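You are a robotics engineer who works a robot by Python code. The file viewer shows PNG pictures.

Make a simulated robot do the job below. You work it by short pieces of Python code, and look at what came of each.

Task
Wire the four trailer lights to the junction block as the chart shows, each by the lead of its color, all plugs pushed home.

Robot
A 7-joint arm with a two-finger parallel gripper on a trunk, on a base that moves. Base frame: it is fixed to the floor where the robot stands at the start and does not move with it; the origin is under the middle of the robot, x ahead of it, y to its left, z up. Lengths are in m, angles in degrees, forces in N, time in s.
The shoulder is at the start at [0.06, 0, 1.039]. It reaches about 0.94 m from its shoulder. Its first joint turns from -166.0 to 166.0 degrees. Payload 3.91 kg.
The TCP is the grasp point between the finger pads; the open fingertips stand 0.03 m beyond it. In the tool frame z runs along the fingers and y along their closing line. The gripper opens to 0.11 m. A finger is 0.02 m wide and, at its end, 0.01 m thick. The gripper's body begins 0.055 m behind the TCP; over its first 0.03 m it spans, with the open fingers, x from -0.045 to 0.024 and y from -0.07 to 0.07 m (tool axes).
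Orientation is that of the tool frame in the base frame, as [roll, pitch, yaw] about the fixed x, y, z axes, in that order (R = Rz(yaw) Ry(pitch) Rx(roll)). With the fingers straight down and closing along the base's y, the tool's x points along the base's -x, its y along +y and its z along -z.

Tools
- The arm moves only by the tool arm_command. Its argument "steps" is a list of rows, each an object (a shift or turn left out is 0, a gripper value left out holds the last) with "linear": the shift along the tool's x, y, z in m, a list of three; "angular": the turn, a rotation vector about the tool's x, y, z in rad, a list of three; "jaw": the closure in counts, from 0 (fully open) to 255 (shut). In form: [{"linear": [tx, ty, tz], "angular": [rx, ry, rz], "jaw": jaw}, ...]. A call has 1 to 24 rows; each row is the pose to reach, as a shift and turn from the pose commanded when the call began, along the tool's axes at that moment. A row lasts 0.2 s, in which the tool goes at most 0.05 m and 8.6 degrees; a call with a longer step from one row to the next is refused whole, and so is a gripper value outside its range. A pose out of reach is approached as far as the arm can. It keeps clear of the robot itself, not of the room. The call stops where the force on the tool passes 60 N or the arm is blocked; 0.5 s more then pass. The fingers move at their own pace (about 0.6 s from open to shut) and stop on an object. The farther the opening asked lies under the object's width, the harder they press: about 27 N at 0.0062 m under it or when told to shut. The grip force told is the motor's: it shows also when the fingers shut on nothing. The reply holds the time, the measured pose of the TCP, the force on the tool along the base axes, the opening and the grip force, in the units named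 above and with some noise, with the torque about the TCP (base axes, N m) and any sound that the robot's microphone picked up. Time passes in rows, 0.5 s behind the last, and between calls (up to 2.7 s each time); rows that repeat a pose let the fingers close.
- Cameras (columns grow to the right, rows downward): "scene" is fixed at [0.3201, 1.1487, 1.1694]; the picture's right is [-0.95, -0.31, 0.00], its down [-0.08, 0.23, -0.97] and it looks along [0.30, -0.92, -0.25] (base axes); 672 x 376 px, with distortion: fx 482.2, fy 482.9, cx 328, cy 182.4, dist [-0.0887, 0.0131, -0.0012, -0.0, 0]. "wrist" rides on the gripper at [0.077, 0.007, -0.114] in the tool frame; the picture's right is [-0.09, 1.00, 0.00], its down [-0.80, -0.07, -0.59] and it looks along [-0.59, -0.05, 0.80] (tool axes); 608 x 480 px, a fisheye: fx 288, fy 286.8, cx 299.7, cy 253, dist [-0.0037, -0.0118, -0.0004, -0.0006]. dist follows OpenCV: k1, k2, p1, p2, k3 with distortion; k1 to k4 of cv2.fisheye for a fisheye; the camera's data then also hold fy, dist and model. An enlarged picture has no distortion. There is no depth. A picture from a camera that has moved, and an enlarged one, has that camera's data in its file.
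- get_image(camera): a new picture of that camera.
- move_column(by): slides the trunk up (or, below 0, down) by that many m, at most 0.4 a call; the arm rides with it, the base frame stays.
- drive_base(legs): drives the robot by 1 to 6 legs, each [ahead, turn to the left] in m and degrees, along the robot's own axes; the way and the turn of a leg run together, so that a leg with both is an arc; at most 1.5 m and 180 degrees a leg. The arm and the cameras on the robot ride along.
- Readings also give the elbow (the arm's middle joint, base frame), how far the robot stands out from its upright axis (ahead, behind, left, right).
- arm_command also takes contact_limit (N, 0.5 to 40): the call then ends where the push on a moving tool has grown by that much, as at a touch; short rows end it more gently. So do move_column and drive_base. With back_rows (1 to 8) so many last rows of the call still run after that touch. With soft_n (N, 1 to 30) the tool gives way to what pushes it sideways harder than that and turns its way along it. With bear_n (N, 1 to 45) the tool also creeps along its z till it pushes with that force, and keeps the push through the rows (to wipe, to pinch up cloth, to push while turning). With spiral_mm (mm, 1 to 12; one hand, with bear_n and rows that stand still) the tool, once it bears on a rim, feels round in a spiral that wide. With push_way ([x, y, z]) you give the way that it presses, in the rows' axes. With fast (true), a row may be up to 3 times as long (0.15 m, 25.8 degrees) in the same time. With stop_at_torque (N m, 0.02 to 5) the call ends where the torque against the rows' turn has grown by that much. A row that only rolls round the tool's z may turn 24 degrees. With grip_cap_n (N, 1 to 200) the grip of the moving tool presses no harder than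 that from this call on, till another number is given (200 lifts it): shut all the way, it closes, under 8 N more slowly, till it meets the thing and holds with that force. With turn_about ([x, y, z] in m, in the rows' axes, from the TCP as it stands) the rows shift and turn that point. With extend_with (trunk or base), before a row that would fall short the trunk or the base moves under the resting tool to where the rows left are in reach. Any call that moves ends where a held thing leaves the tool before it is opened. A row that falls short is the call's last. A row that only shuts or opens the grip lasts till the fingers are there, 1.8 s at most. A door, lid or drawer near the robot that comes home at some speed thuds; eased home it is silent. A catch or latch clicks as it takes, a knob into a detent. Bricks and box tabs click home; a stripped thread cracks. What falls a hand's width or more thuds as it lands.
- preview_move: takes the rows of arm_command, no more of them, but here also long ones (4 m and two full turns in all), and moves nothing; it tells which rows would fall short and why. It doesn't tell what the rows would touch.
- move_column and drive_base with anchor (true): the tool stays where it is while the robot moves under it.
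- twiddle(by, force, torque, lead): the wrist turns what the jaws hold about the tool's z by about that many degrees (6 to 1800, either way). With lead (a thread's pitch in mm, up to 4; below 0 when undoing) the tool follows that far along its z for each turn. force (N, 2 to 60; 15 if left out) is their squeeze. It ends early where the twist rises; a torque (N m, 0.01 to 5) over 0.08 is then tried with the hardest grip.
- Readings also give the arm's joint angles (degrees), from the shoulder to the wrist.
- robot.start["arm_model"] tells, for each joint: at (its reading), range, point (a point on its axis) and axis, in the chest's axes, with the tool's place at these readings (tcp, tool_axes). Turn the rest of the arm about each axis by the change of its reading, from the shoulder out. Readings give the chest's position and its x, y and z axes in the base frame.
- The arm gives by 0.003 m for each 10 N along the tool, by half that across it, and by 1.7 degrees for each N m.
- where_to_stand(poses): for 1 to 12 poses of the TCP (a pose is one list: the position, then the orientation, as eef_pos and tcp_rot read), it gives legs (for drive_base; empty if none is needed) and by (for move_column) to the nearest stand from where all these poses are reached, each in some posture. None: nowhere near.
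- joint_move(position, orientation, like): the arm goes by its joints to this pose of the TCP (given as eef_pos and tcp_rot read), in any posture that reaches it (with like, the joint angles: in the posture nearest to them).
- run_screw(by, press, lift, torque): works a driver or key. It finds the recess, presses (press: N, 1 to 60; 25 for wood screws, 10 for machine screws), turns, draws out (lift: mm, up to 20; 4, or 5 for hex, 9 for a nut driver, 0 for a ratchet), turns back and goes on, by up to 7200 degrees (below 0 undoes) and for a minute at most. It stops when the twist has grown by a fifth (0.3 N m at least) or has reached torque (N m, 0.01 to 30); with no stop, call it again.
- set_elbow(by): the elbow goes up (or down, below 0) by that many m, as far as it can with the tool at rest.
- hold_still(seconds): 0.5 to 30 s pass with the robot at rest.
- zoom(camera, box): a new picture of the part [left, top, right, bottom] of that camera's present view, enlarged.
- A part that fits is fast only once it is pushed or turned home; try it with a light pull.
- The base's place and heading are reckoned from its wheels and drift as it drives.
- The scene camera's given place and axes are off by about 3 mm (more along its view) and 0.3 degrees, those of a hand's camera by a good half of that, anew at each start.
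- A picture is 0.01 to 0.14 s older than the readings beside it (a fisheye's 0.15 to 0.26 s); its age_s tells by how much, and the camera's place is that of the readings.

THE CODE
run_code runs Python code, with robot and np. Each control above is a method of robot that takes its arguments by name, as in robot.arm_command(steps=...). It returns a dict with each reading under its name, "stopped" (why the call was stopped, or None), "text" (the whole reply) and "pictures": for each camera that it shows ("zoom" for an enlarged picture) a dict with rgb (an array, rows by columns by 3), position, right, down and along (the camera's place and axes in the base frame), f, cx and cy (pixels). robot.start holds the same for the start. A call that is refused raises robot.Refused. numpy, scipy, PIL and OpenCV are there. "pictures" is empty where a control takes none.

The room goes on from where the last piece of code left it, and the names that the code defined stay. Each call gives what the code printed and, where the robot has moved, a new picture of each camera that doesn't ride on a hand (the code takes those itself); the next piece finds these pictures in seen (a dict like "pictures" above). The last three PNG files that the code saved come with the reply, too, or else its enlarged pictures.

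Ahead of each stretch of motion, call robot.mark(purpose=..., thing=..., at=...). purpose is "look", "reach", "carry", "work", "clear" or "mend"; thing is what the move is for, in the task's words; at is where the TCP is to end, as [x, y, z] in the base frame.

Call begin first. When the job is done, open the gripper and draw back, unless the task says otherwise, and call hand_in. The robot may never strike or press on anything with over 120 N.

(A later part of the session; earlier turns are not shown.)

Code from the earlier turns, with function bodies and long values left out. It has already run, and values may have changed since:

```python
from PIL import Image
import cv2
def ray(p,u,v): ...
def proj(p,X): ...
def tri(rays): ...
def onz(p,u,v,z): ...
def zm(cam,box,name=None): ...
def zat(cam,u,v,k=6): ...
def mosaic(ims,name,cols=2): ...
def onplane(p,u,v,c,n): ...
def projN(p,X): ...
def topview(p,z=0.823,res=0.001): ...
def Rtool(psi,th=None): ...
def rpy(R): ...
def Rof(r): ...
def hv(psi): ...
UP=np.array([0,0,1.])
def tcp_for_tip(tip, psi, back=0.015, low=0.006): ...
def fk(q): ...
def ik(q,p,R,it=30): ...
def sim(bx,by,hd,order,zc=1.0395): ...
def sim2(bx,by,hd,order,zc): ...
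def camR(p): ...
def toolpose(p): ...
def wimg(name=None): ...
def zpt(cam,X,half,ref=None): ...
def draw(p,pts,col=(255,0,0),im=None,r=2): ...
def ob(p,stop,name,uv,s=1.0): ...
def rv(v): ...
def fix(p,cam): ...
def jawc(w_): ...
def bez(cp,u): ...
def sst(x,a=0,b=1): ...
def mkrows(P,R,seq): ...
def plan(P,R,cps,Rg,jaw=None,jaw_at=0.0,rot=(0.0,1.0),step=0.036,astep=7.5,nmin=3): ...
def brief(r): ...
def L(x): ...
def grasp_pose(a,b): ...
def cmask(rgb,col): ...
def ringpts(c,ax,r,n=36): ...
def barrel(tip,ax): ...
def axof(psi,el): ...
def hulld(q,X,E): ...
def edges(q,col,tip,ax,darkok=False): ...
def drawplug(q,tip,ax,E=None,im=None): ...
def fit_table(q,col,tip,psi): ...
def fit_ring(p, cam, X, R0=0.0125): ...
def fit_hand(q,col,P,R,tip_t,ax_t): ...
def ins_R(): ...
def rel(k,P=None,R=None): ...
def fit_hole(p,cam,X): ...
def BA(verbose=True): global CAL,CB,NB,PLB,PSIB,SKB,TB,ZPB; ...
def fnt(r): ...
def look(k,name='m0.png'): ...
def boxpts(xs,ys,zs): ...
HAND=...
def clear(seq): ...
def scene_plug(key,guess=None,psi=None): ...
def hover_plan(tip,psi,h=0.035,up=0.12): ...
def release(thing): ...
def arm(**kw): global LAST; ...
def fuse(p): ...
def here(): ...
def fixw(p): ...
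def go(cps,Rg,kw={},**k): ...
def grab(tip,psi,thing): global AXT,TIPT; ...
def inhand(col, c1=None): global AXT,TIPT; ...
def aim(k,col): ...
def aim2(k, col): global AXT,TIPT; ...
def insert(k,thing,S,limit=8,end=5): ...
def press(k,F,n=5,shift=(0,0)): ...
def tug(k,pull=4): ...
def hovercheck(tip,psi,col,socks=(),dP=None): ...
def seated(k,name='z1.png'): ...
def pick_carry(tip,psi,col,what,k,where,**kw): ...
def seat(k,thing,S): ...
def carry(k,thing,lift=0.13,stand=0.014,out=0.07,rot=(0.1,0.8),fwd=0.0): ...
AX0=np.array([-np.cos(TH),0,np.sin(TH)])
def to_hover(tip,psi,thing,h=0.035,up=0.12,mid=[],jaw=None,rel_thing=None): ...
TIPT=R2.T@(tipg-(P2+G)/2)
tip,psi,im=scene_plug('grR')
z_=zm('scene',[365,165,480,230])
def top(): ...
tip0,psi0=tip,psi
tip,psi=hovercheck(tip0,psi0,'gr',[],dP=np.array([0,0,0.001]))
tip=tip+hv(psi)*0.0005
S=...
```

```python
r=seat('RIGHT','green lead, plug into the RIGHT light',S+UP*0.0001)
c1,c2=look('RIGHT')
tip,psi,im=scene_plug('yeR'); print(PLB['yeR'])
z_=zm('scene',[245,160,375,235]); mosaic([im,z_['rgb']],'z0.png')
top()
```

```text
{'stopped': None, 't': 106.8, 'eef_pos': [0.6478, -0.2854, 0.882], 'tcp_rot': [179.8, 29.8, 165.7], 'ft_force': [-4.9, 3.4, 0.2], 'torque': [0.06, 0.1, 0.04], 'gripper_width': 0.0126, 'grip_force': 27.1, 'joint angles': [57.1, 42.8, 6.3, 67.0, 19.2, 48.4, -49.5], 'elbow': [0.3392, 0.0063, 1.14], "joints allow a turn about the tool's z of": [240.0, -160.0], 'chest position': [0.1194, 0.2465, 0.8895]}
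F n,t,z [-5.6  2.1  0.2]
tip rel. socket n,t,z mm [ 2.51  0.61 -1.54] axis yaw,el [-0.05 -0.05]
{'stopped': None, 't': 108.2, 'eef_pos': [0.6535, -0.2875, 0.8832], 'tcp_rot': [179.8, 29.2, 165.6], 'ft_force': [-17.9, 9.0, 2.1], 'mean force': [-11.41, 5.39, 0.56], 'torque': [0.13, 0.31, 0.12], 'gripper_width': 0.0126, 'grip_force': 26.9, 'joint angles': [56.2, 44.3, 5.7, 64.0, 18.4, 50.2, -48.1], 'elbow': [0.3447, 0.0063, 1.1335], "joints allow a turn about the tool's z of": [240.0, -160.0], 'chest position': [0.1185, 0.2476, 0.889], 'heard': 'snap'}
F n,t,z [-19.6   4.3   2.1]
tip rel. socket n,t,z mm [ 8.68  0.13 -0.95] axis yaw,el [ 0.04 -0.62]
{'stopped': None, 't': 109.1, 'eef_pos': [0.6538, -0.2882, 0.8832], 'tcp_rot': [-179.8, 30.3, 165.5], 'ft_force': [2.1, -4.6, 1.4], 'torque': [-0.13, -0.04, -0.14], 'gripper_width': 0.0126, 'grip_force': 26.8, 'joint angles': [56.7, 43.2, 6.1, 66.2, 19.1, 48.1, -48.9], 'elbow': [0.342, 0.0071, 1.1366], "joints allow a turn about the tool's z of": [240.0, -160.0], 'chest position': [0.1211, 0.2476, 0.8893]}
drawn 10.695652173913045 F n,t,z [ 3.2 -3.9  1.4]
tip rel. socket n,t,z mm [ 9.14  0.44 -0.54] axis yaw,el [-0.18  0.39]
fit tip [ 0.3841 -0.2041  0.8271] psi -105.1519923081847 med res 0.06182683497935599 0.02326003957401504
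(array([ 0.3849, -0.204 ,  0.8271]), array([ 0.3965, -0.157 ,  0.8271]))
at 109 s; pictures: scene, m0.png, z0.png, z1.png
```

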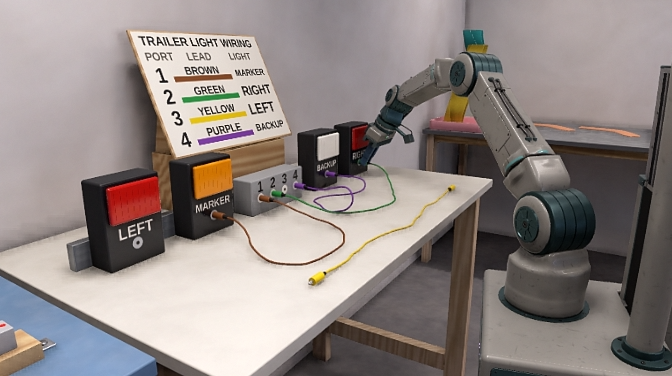

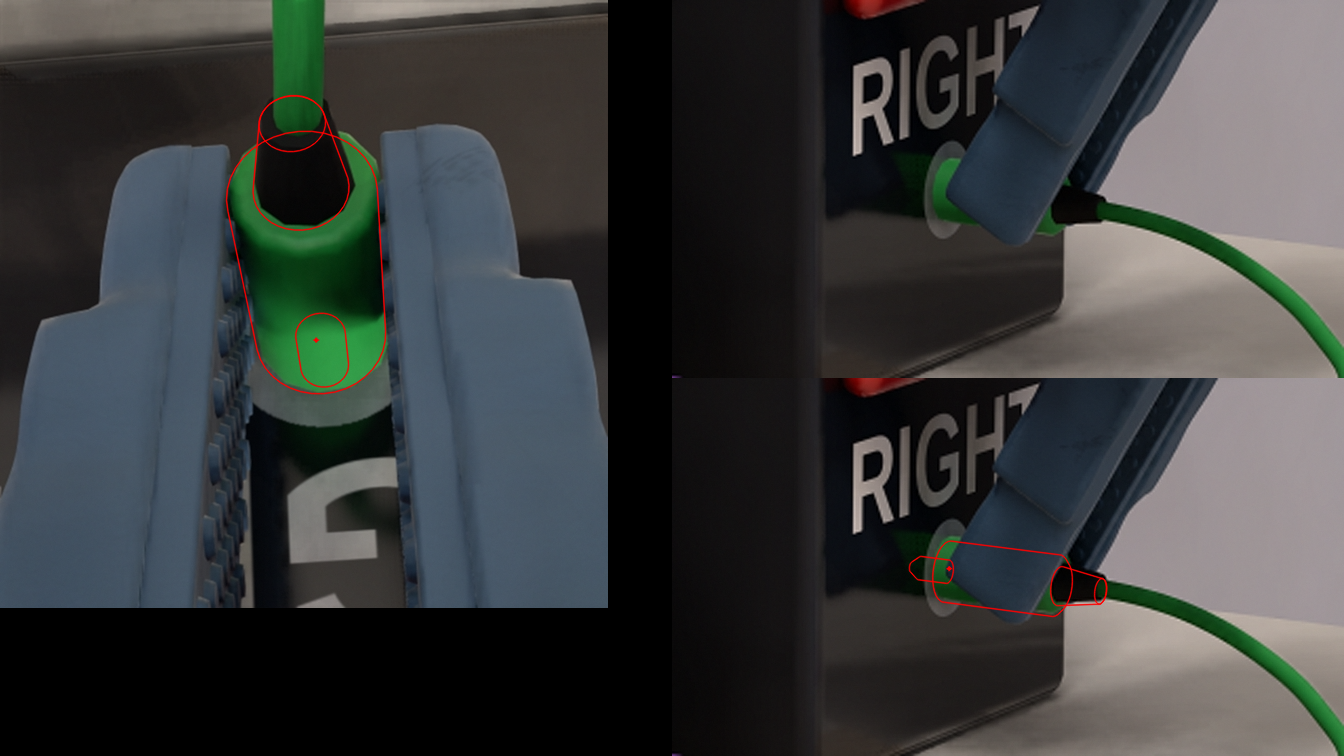

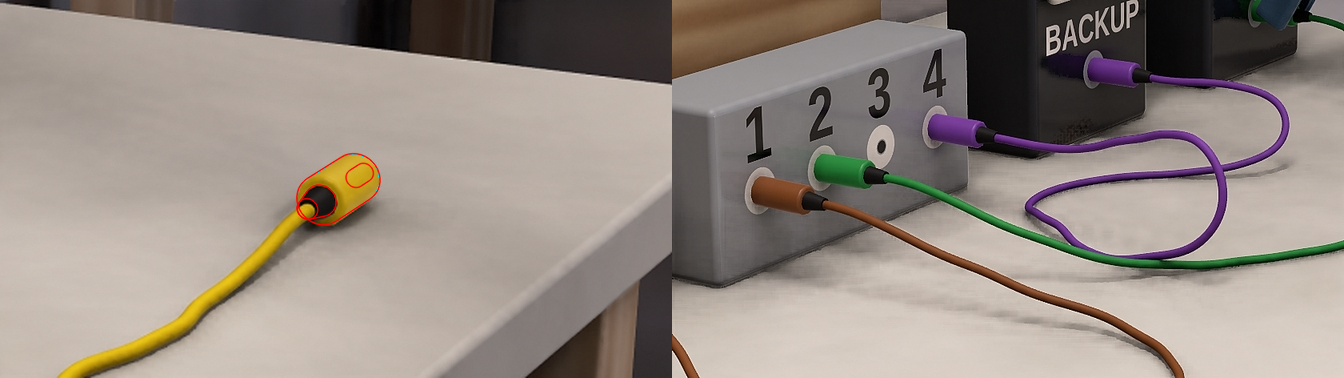

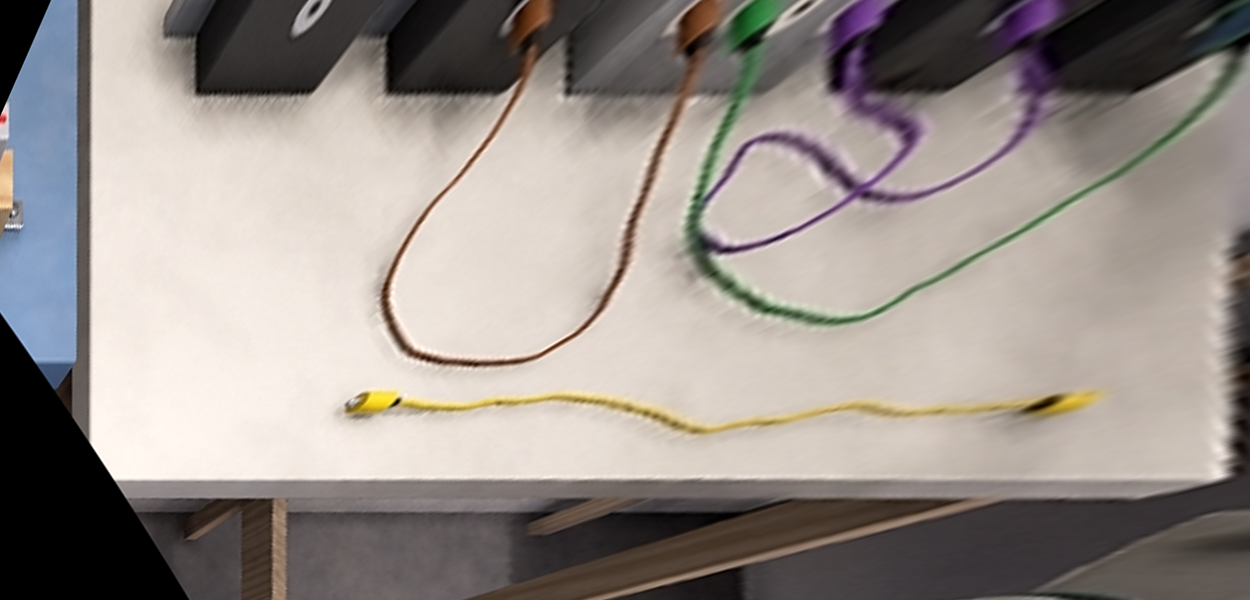

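```python
r=to_hover(tip,psi,'yellow lead, right plug',up=0.09,rel_thing='green lead, plug in the RIGHT light')
tip0,psi0=tip,psi
seated('RIGHT')
tip,psi=hovercheck(tip0,psi0,'ye',['RIGHT'])
```

```text
max n mm [-9, -15, -26, -44, -63, -82, -98, -113, -128, -142, -152, -160, -169, -178, -189, -200, -212, -224, -234, -239, -241, -241]
min z mm [34, 42, 53, 67, 78, 87, 92, 96, 99, 100, 101, 101, 100, 98, 95, 90, 83, 74, 62, 48, 39, 35]
every row is in reach
release 0.0338 None None
{'stopped': None, 't': 115.6, 'eef_pos': [0.3927, -0.1685, 0.8879], 'tcp_rot': [-179.6, 29.8, 75.4], 'ft_force': [0.3, -0.5, -0.1], 'torque': [-0.02, -0.02, -0.02], 'gripper_width': 0.0338, 'grip_force': 0.0, 'joint angles': [22.1, 11.5, -34.0, 119.4, -29.1, 34.8, 71.7], 'elbow': [0.2717, 0.1853, 1.2564], "joints allow a turn about the tool's z of": [180.0, -250.0], 'chest position': [0.1208, 0.248, 0.8893]}
rows 22 err mm [-1.6746 -0.111   0.8304] deg [0.285  0.2354 0.3368]
RIGHT ring off t,z 1.5 -1.52 r 10.85
hand offset [-0.5228 -1.0202  1.3476]
fit tip [ 0.3836 -0.2033  0.8271] psi -103.92420469762473 med res 0.06666058749416867 0.048518596905456624
shift mm [-0.5303  0.8515  0.    ]
scene px/mm 2.974816822016204
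at 116 s; pictures: scene, z1.png, w0.png
```

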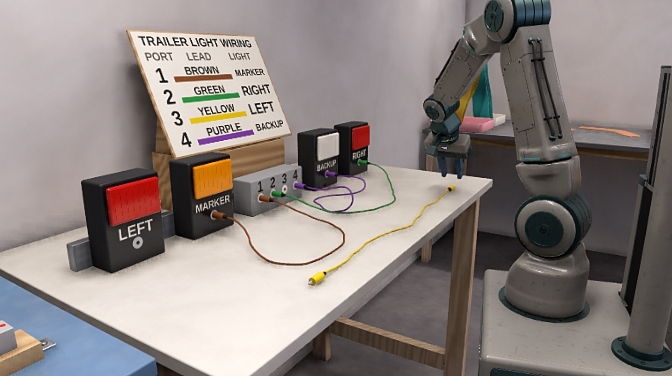

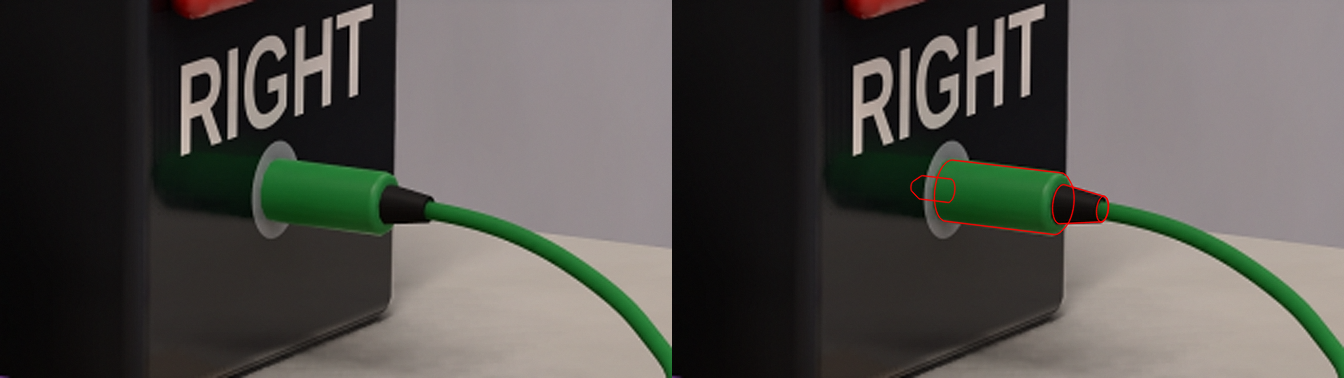

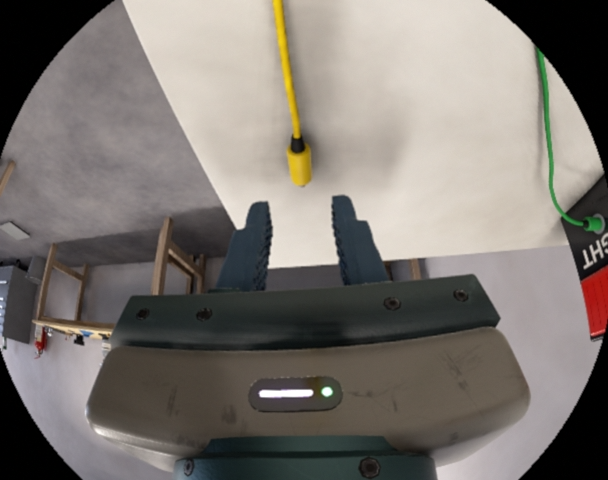

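View /workdir/runs/start0/m0.png

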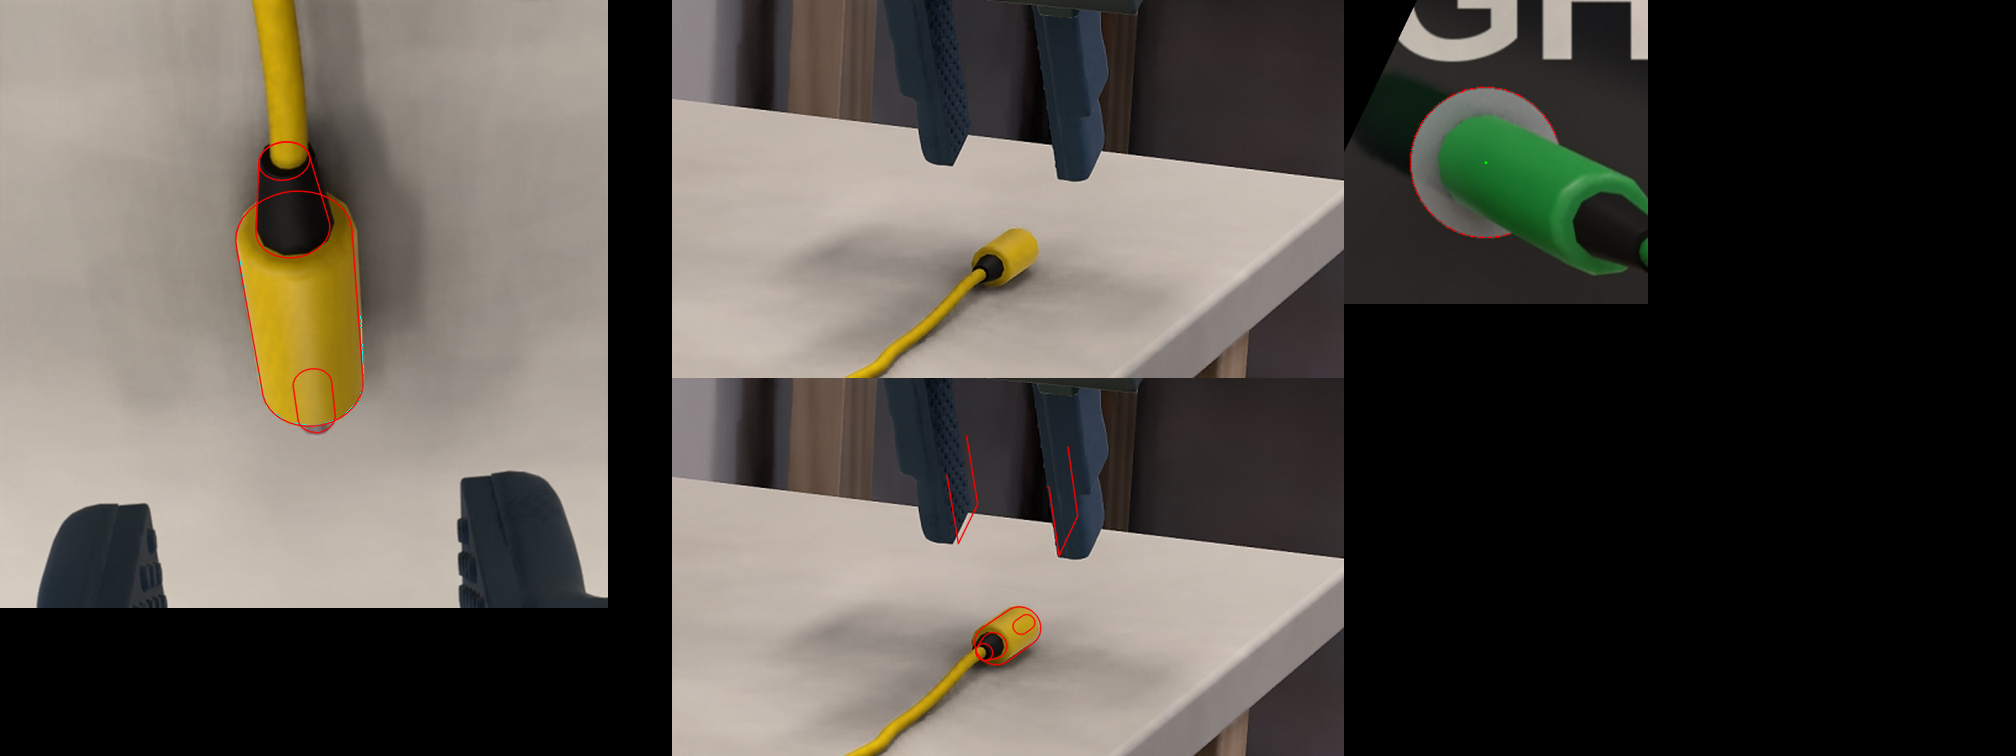

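```python
def carry(k,thing,lift=0.13,stand=0.014,out=0.07,rot=(0.1,0.8),fwd=0.0,last=(0.04,0.0)):
    RG=ins_R(); Hh=SKB[k]-NB*stand-RG@TIPT
    P,R=here(); cps=[P+UP*lift+NB*fwd,Hh-NB*out+UP*(lift-0.03),Hh-NB*last[0]+UP*last[1],Hh]
    seq=plan(P,R,cps,RG,rot=rot); mx=max((((p+HAND@Rr.T)-CB)@NB).max() for p,Rr,_ in seq); pv=robot.preview_move(steps=mkrows(P,R,seq))['text']
    print('nearest to faces',mx,pv); assert mx<-0.018 and pv=='every row is in reach'
    robot.mark(purpose='carry',thing=thing,at=L(Hh))
    return go(cps,RG,rot=rot)
psi=np.radians(-104.5)
S=pick_carry(tip+UP*0.0004,psi,'ye','yellow lead, right plug','3','yellow lead, plug to port 3',lift=0.14,out=0.05,fwd=0.08,rot=(0.1,0.78),last=(0.02,0.04),stand=0.015)
```

```text
{'stopped': None, 't': 117.3, 'eef_pos': [0.3951, -0.1665, 0.8513], 'tcp_rot': [179.9, 30.3, 75.3], 'ft_force': [0.4, -1.3, 0.8], 'torque': [0.0, -0.01, -0.05], 'gripper_width': 0.0124, 'grip_force': 27.3, 'joint angles': [21.1, 15.3, -35.1, 122.5, -31.0, 28.5, 76.0], 'elbow': [0.2932, 0.1792, 1.2437], "joints allow a turn about the tool's z of": [180.0, -260.0], 'chest position': [0.1208, 0.2479, 0.8893]}
err mm [0.8331 0.0891 0.8985] deg [-0.3306  0.0558 -0.1836]
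in-hand change mm [-0.8358  0.2312 -0.0628] pitch -0.09065071083637027 n 194 res 0.07764804761223869
TIPT [-0.0212  0.0002  0.0409] AXT [-0.8639  0.      0.5037]
nearest to faces -0.03021018884685841 every row is in reach
{'stopped': None, 't': 122.6, 'eef_pos': [0.7263, 0.0925, 0.8855], 'tcp_rot': [179.7, 30.1, 165.6], 'ft_force': [0.5, 0.0, 0.3], 'torque': [0.0, 0.03, -0.01], 'gripper_width': 0.0125, 'grip_force': 26.4, 'joint angles': [12.1, 18.7, -4.6, 107.1, 6.7, 24.2, -7.3], 'elbow': [0.332, 0.2106, 1.2349], "joints allow a turn about the tool's z of": [230.0, -220.0], 'chest position': [0.1207, 0.248, 0.8893]}
rows 24 err mm [-1.7497  0.1179  1.0498] deg [ 0.3611 -0.0822  0.0397]
scene hole off [ 0.0548  0.2141 -0.1513] in-hand change [ 0.1877 -0.1316 -0.2473] -0.5060912061281652 hand offset n,t,z [-0.0128 -0.01    0.6094] n 182 135
TIPT [-0.0211  0.0001  0.0405] [-0.8683  0.      0.496 ]
tip rel. socket n,t,z mm [-17.03  -0.28   1.98] axis yaw,el [0.04 0.5 ]
at 123 s; pictures: scene, z0.png, w0.png, m0.png
```

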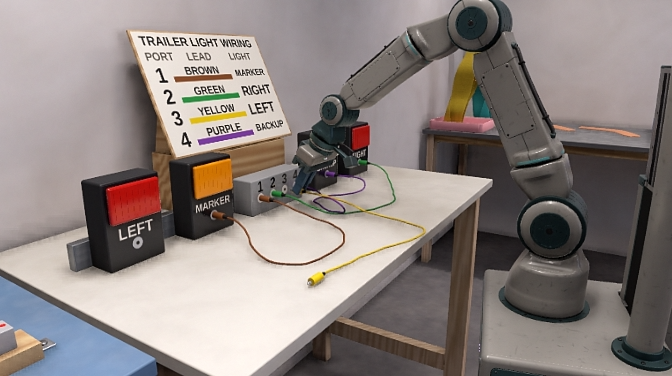

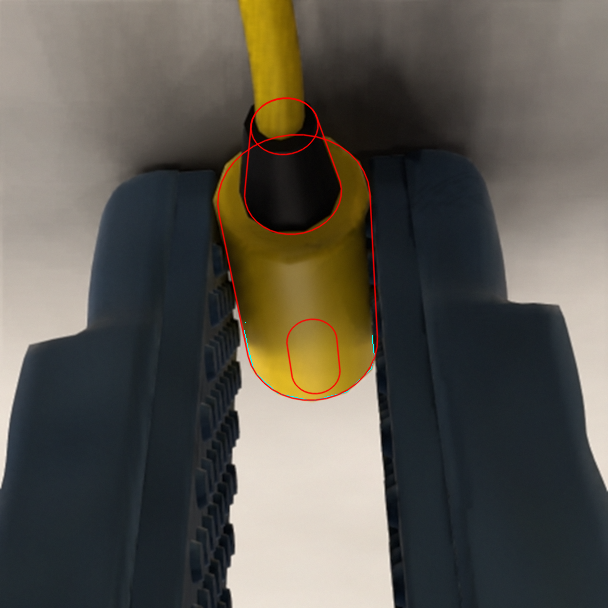

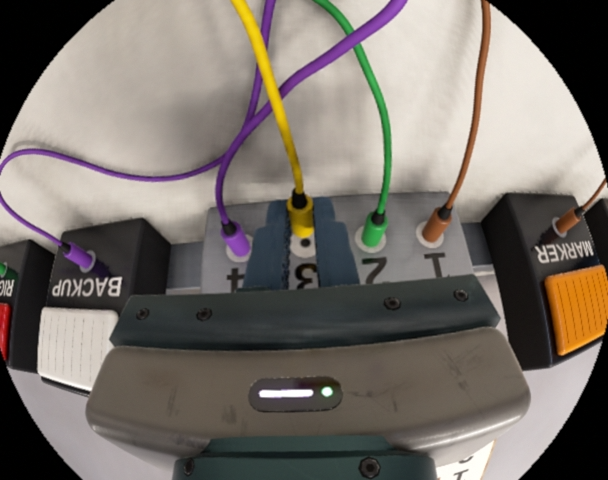

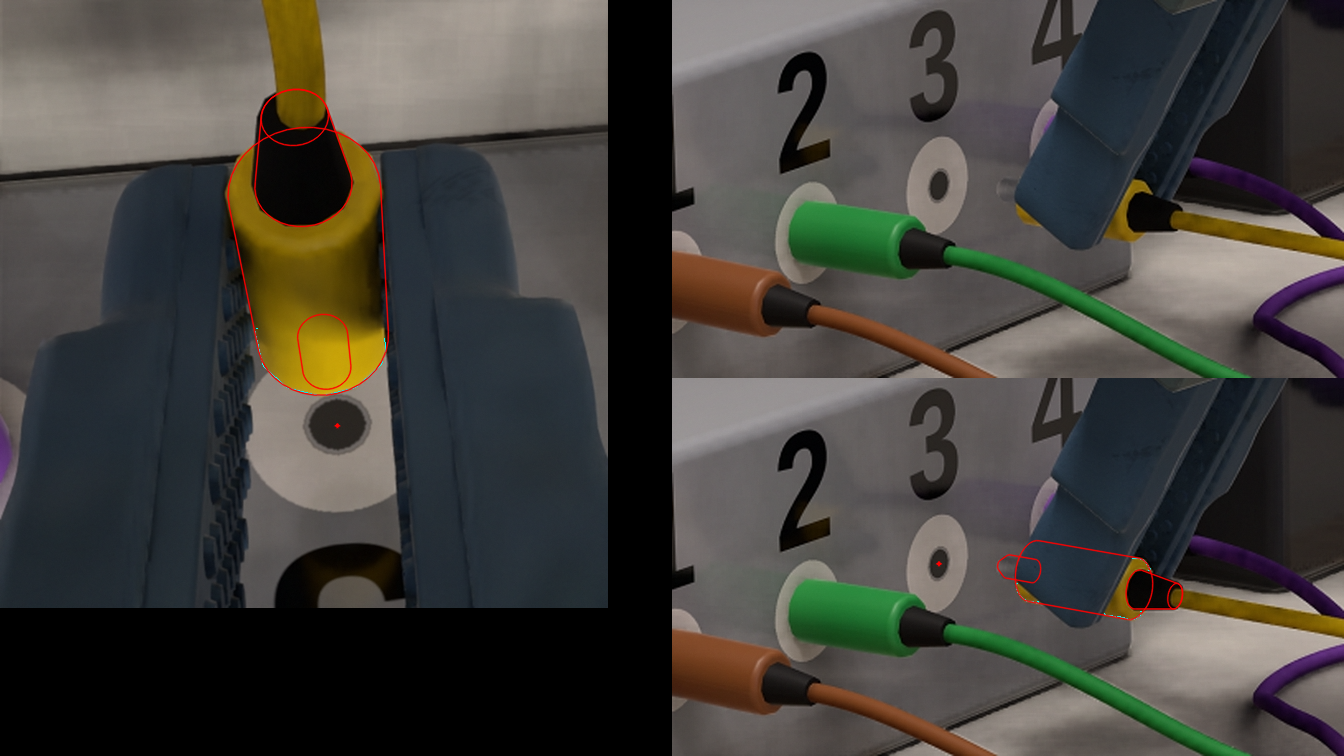

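```python
r=seat('3','yellow lead, plug into port 3',S)
c1,c2=look('3')
tip,psi,im=scene_plug('yeL'); print(PLB['yeL'])
Image.fromarray(im).save('z0.png')
top()
```

```text
{'stopped': None, 't': 124.4, 'eef_pos': [0.7457, 0.0882, 0.8842], 'tcp_rot': [180.0, 29.6, 165.7], 'ft_force': [-4.8, 0.9, 0.9], 'torque': [-0.01, 0.1, -0.01], 'gripper_width': 0.0125, 'grip_force': 27.0, 'joint angles': [11.7, 21.8, -4.9, 102.5, 6.2, 26.4, -6.7], 'elbow': [0.3534, 0.2076, 1.2286], "joints allow a turn about the tool's z of": [220.0, -220.0], 'chest position': [0.1201, 0.249, 0.889]}
F n,t,z [-4.9 -0.3  0.9]
tip rel. socket n,t,z mm [ 3.4  -0.13 -0.43] axis yaw,el [-0.02 -0.08]
{'stopped': None, 't': 125.8, 'eef_pos': [0.7515, 0.0863, 0.8845], 'tcp_rot': [-179.9, 28.9, 165.6], 'ft_force': [-17.3, 3.1, 0.8], 'mean force': [-11.0, 2.41, 0.73], 'torque': [0.08, 0.3, -0.01], 'gripper_width': 0.0125, 'grip_force': 26.6, 'joint angles': [11.7, 23.1, -5.1, 100.3, 6.1, 28.0, -6.4], 'elbow': [0.3561, 0.2067, 1.2227], "joints allow a turn about the tool's z of": [220.0, -220.0], 'chest position': [0.1191, 0.2481, 0.8898], 'heard': 'snap'}
F n,t,z [-17.5  -1.3   0.8]
tip rel. socket n,t,z mm [ 9.81 -0.33  0.05] axis yaw,el [-0.11 -0.76]
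{'stopped': None, 't': 126.7, 'eef_pos': [0.7526, 0.0857, 0.8844], 'tcp_rot': [-180.0, 30.2, 165.6], 'ft_force': [6.4, -3.7, 0.1], 'torque': [-0.09, -0.15, -0.04], 'gripper_width': 0.0125, 'grip_force': 26.8, 'joint angles': [11.7, 22.3, -4.9, 101.8, 6.2, 25.9, -6.6], 'elbow': [0.355, 0.2044, 1.2276], "joints allow a turn about the tool's z of": [220.0, -220.0], 'chest position': [0.121, 0.2476, 0.8892]}
drawn 9.782608695652174 F n,t,z [ 7.1 -2.   0.1]
tip rel. socket n,t,z mm [10.16 -0.55 -0.35] axis yaw,el [-0.05  0.44]
fit tip [0.5675 0.4895 0.8271] psi 68.38218145488878 med res 0.1905117700019641 -0.03278235245978493
(array([0.5643, 0.4927, 0.8271]), array([0.5525, 0.4469, 0.8271]))
at 127 s; pictures: scene, m0.png, z0.png, z1.png
```

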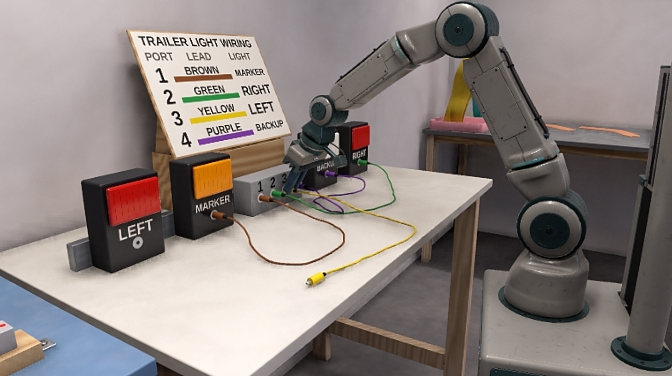

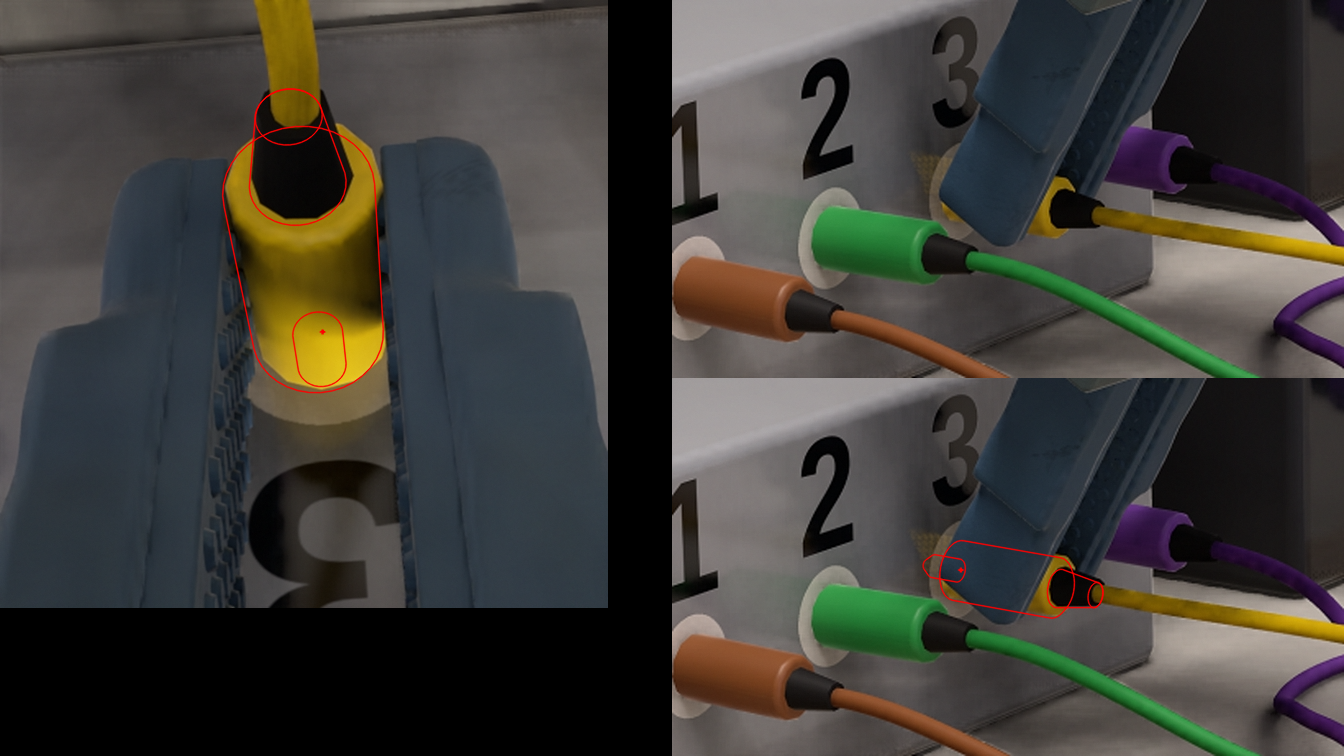

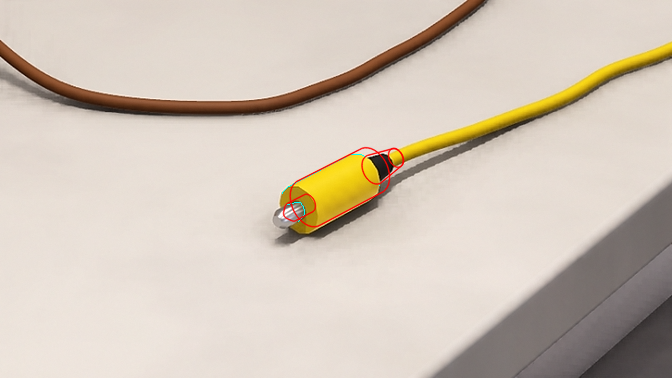

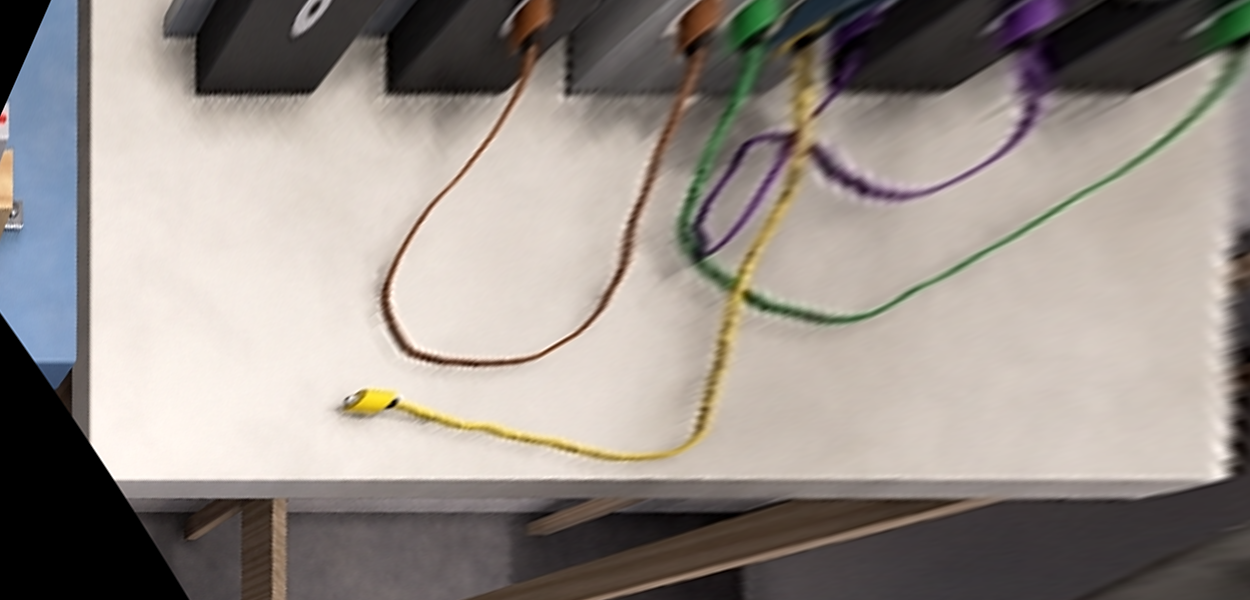

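```python
tip=tip+hv(psi)*0.004
def release(thing):
    P,R=here(); robot.mark(purpose='clear',thing=thing,at=L(P))
    r=arm(steps=[{'jaw':jawc(0.030)}]); print('release',r['gripper_width'],r['stopped'],r.get('heard'))
r=to_hover(tip,psi,'yellow lead, left plug',up=0.12,rel_thing='yellow lead, plug in port 3')
tip0,psi0=tip,psi
seated('3')
tip,psi=hovercheck(tip0,psi0,'ye',['LEFT'])
```

```text
max n mm [-6, -10, -19, -32, -49, -66, -83, -98, -112, -126, -139, -153, -161, -170, -179, -188, -198, -208, -219, -229, -237, -241, -242, -242]
min z mm [35, 43, 55, 69, 83, 94, 102, 107, 110, 112, 113, 113, 112, 110, 107, 103, 98, 91, 82, 72, 60, 47, 38, 35]
every row is in reach
release 0.0303 None None
{'stopped': None, 't': 132.8, 'eef_pos': [0.5519, 0.4594, 0.8895], 'tcp_rot': [179.6, 29.8, -111.8], 'ft_force': [1.0, 0.3, -0.5], 'torque': [0.01, 0.0, -0.02], 'gripper_width': 0.0303, 'grip_force': 0.0, 'joint angles': [-7.3, 4.2, 12.6, 126.4, 38.8, 35.6, -78.2], 'elbow': [0.2433, 0.2619, 1.2648], "joints allow a turn about the tool's z of": [250.0, -90.0], 'chest position': [0.1208, 0.2476, 0.8889]}
rows 24 err mm [-2.5079  1.3713  2.2244] deg [ 0.0236  0.5282 -0.0199]
LEFT ring off t,z -0.66 -2.36 r 10.8
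hand offset [0.2164 0.5432 1.856 ]
fit tip [0.5683 0.4947 0.8271] psi 69.1599913524647 med res 0.040229974214001714 0.011703064669176635
shift mm [-0.7121  1.4832  0.    ]
scene px/mm 2.9700633996677555
at 133 s; pictures: scene, z1.png, w0.png
```

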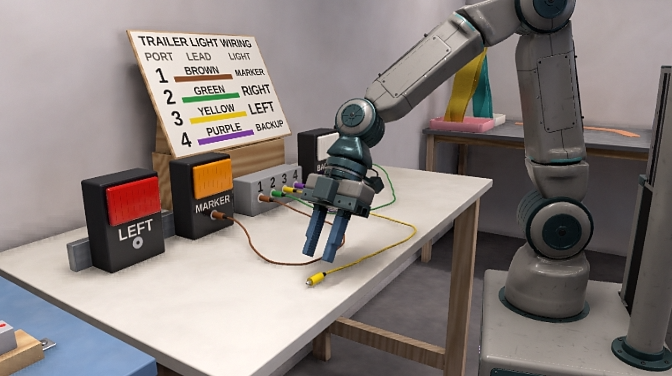

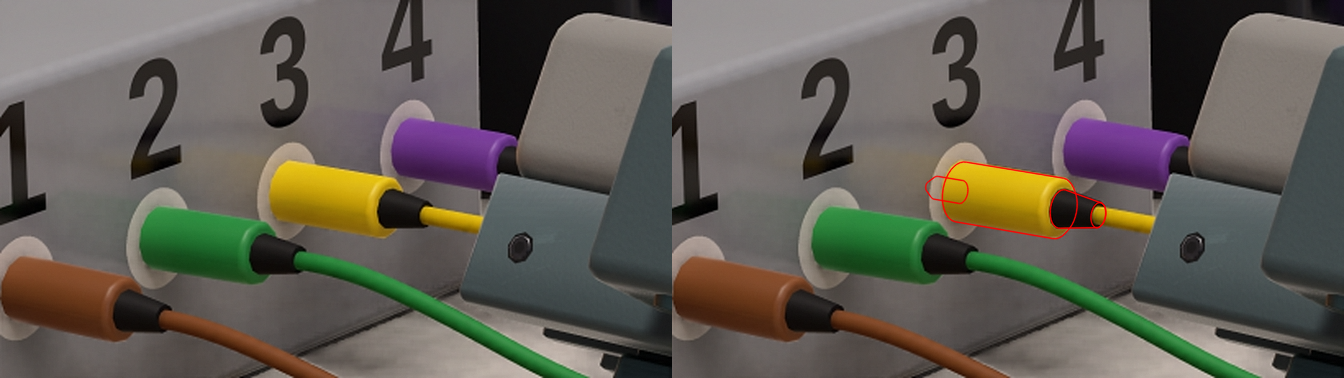

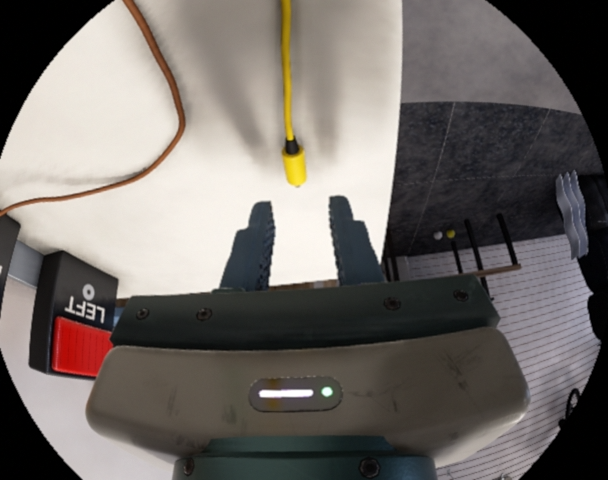

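View /workdir/runs/start0/m0.png

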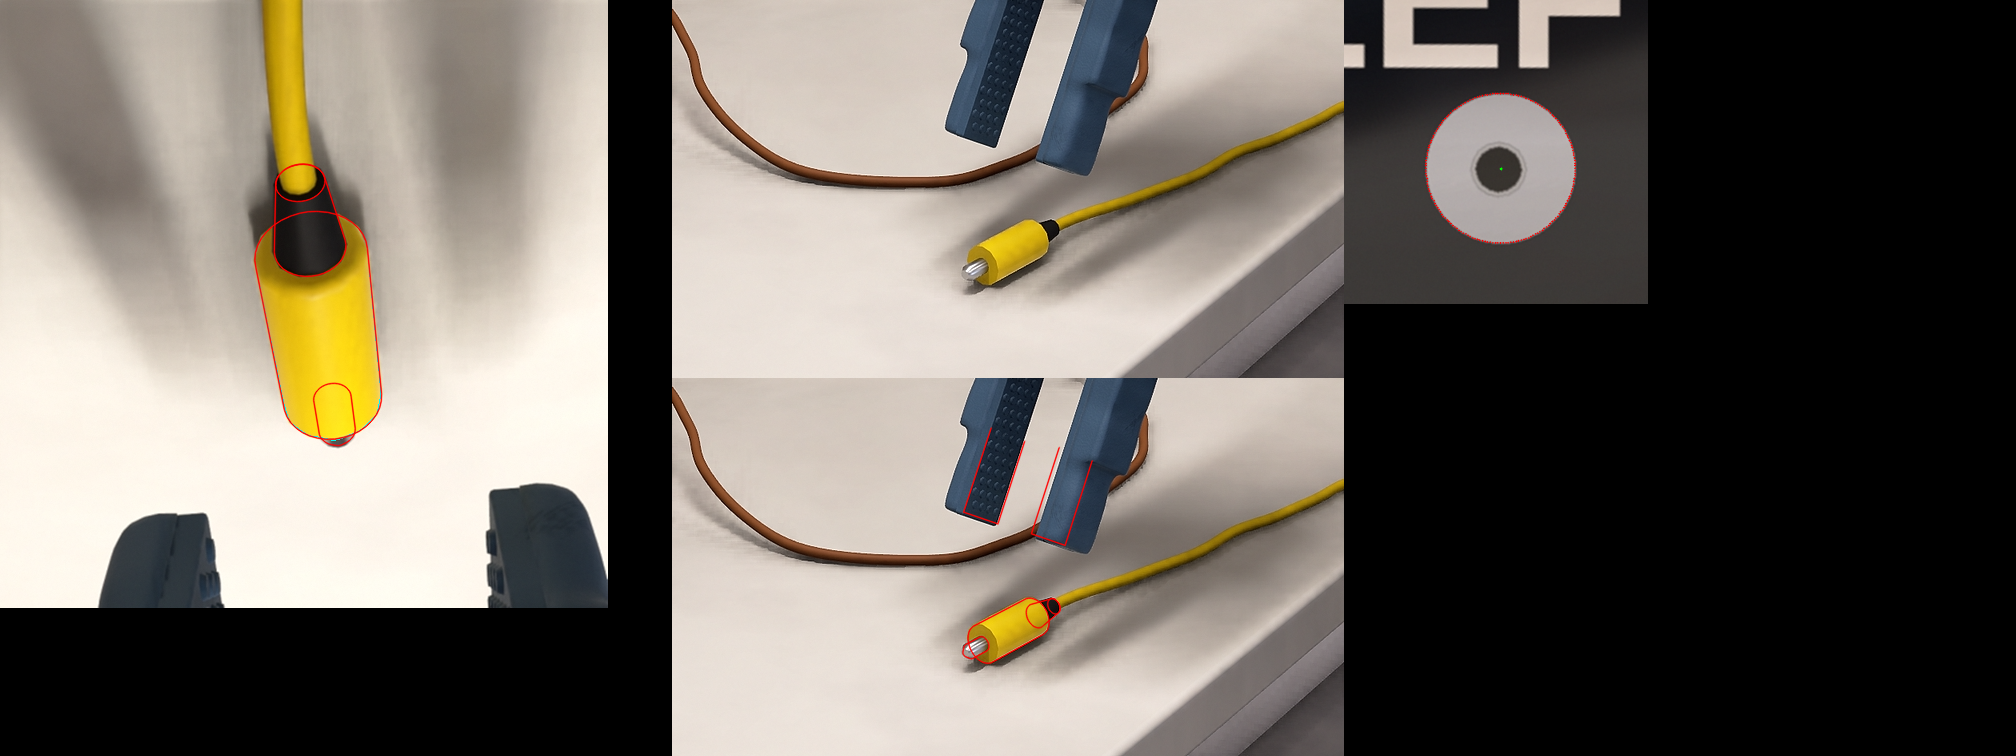

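```python
S=pick_carry(tip+UP*0.0006,psi,'ye','yellow lead, left plug','LEFT','yellow lead, plug to the LEFT light',lift=0.10,out=0.08,fwd=0.02,rot=(0.1,0.8),stand=0.015)
```

```text
{'stopped': None, 't': 134.5, 'eef_pos': [0.555, 0.4567, 0.8499], 'tcp_rot': [-179.9, 30.1, -110.5], 'ft_force': [-0.4, 0.2, 0.4], 'torque': [-0.01, 0.01, -0.04], 'gripper_width': 0.0129, 'grip_force': 27.0, 'joint angles': [-6.1, 8.6, 13.5, 128.9, 44.6, 30.5, -87.3], 'elbow': [0.2734, 0.2629, 1.2587], "joints allow a turn about the tool's z of": [260.0, -90.0], 'chest position': [0.1207, 0.2476, 0.8889]}
err mm [ 1.0327 -1.7314  0.421 ] deg [ 0.2041 -0.0487  0.3291]
in-hand change mm [-1.491 -0.047 -0.358] pitch -0.7027213911994773 n 304 res 0.07056148232138881
TIPT [-0.0226 -0.      0.0404] AXT [-0.8703  0.      0.4925]
nearest to faces -0.03101699848358241 every row is in reach
{'stopped': None, 't': 139.2, 'eef_pos': [0.8348, 0.5135, 0.8827], 'tcp_rot': [-179.7, 29.6, 165.6], 'ft_force': [-0.2, 0.4, 0.4], 'torque': [-0.01, 0.04, -0.05], 'gripper_width': 0.0128, 'grip_force': 27.1, 'joint angles': [-40.4, 44.4, -23.2, 66.7, -3.9, 48.4, 42.7], 'elbow': [0.4117, 0.4207, 1.1368], "joints allow a turn about the tool's z of": [160.0, -240.0], 'chest position': [0.1207, 0.2477, 0.8889]}
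rows 21 err mm [-0.0303  0.563  -1.2285] deg [-0.1468  0.1035 -0.0987]
scene hole off [-0.0012 -0.0049 -0.0759] in-hand change [ 1.3344  0.1235 -1.2227] -2.8924641471788544 hand offset n,t,z [-1.4707 -0.3678  1.5863] n 214 88
TIPT [-0.0218  0.0001  0.0382] [-0.894  0.     0.448]
tip rel. socket n,t,z mm [-18.46   0.16   1.88] axis yaw,el [-0.09  2.83]
at 139 s; pictures: scene, z0.png, w0.png, m0.png
```

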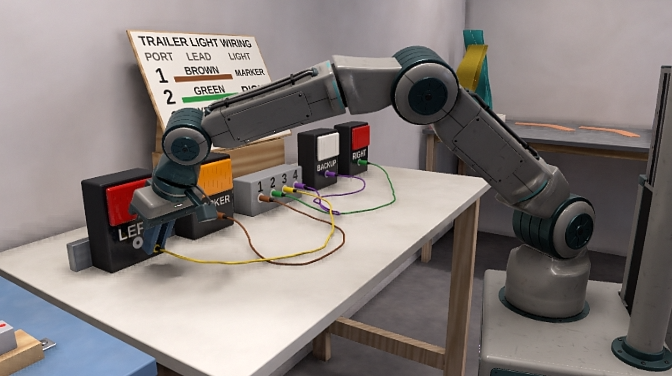

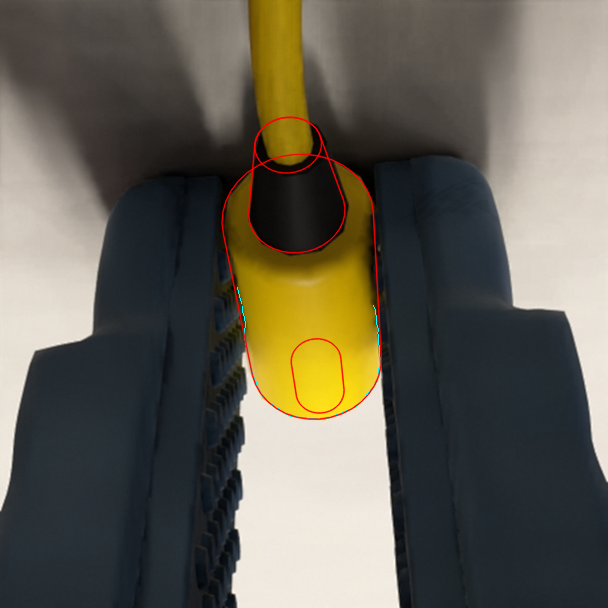

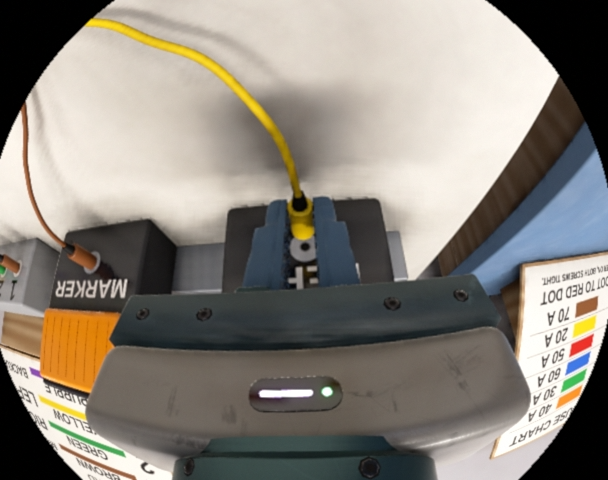

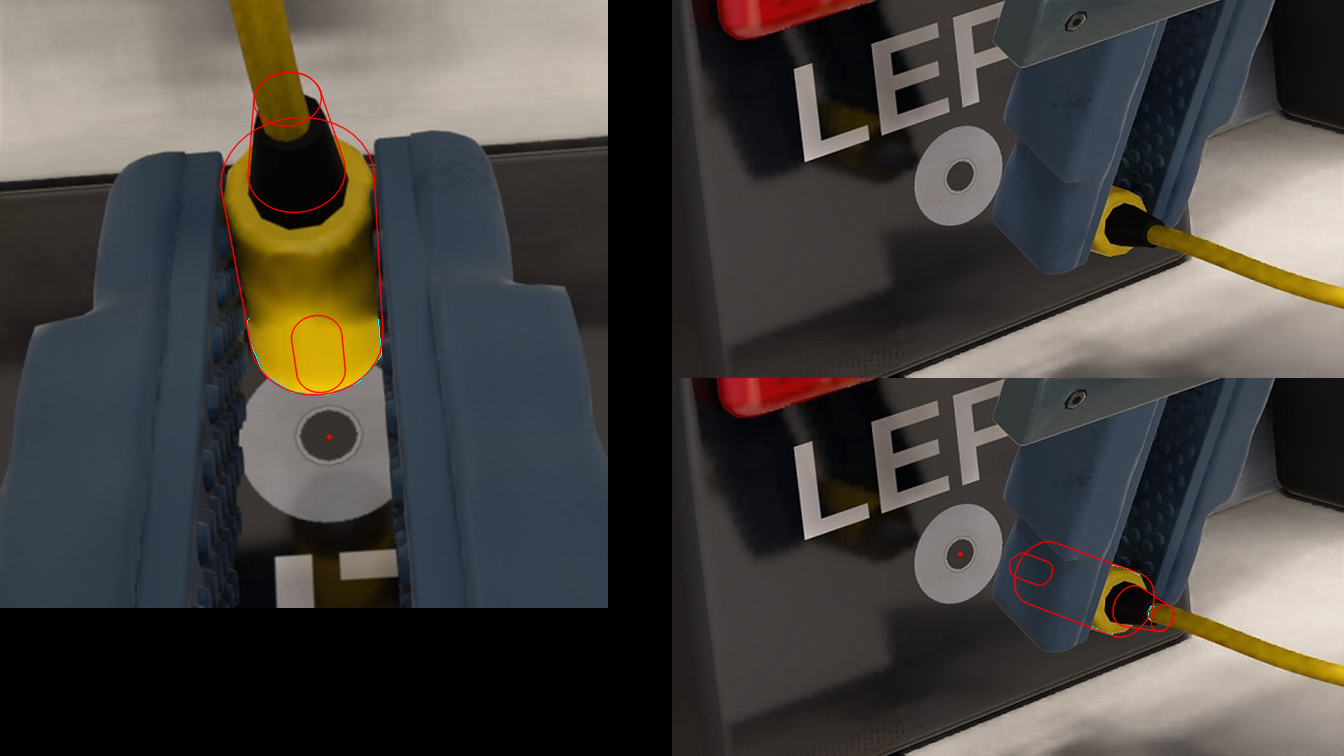

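```python
cmask0=cmask
def cmask(rgb,col):
    m=cmask0(rgb,col)
    if rgb.shape[1]==672:
        n,lab=cv2.connectedComponents(cv2.morphologyEx(m.astype(np.uint8),cv2.MORPH_OPEN,np.ones((3,3),np.uint8)))
        for i in set(lab[:,-1])-{0}: m&=cv2.dilate((lab==i).astype(np.uint8),np.ones((5,5),np.uint8))==0
        m[:,:400]=False
    return m
TIPT=np.array([-0.0226,0,0.0406]); AXT=AX0.copy()
S=aim2('LEFT','ye'); cmask=cmask0
```

```text
scene hole off [-0.0012 -0.0047 -0.0769] in-hand change [ 0.2683  0.0251 -0.4514] -0.5795609348709433 hand offset n,t,z [-0.2661 -0.3695  1.1939] n 216 115
TIPT [-0.0224  0.      0.0399] [-0.871   0.      0.4912]
tip rel. socket n,t,z mm [-15.86   0.1    0.25] axis yaw,el [-0.1   0.02]
at 139 s; pictures: m0.png
```

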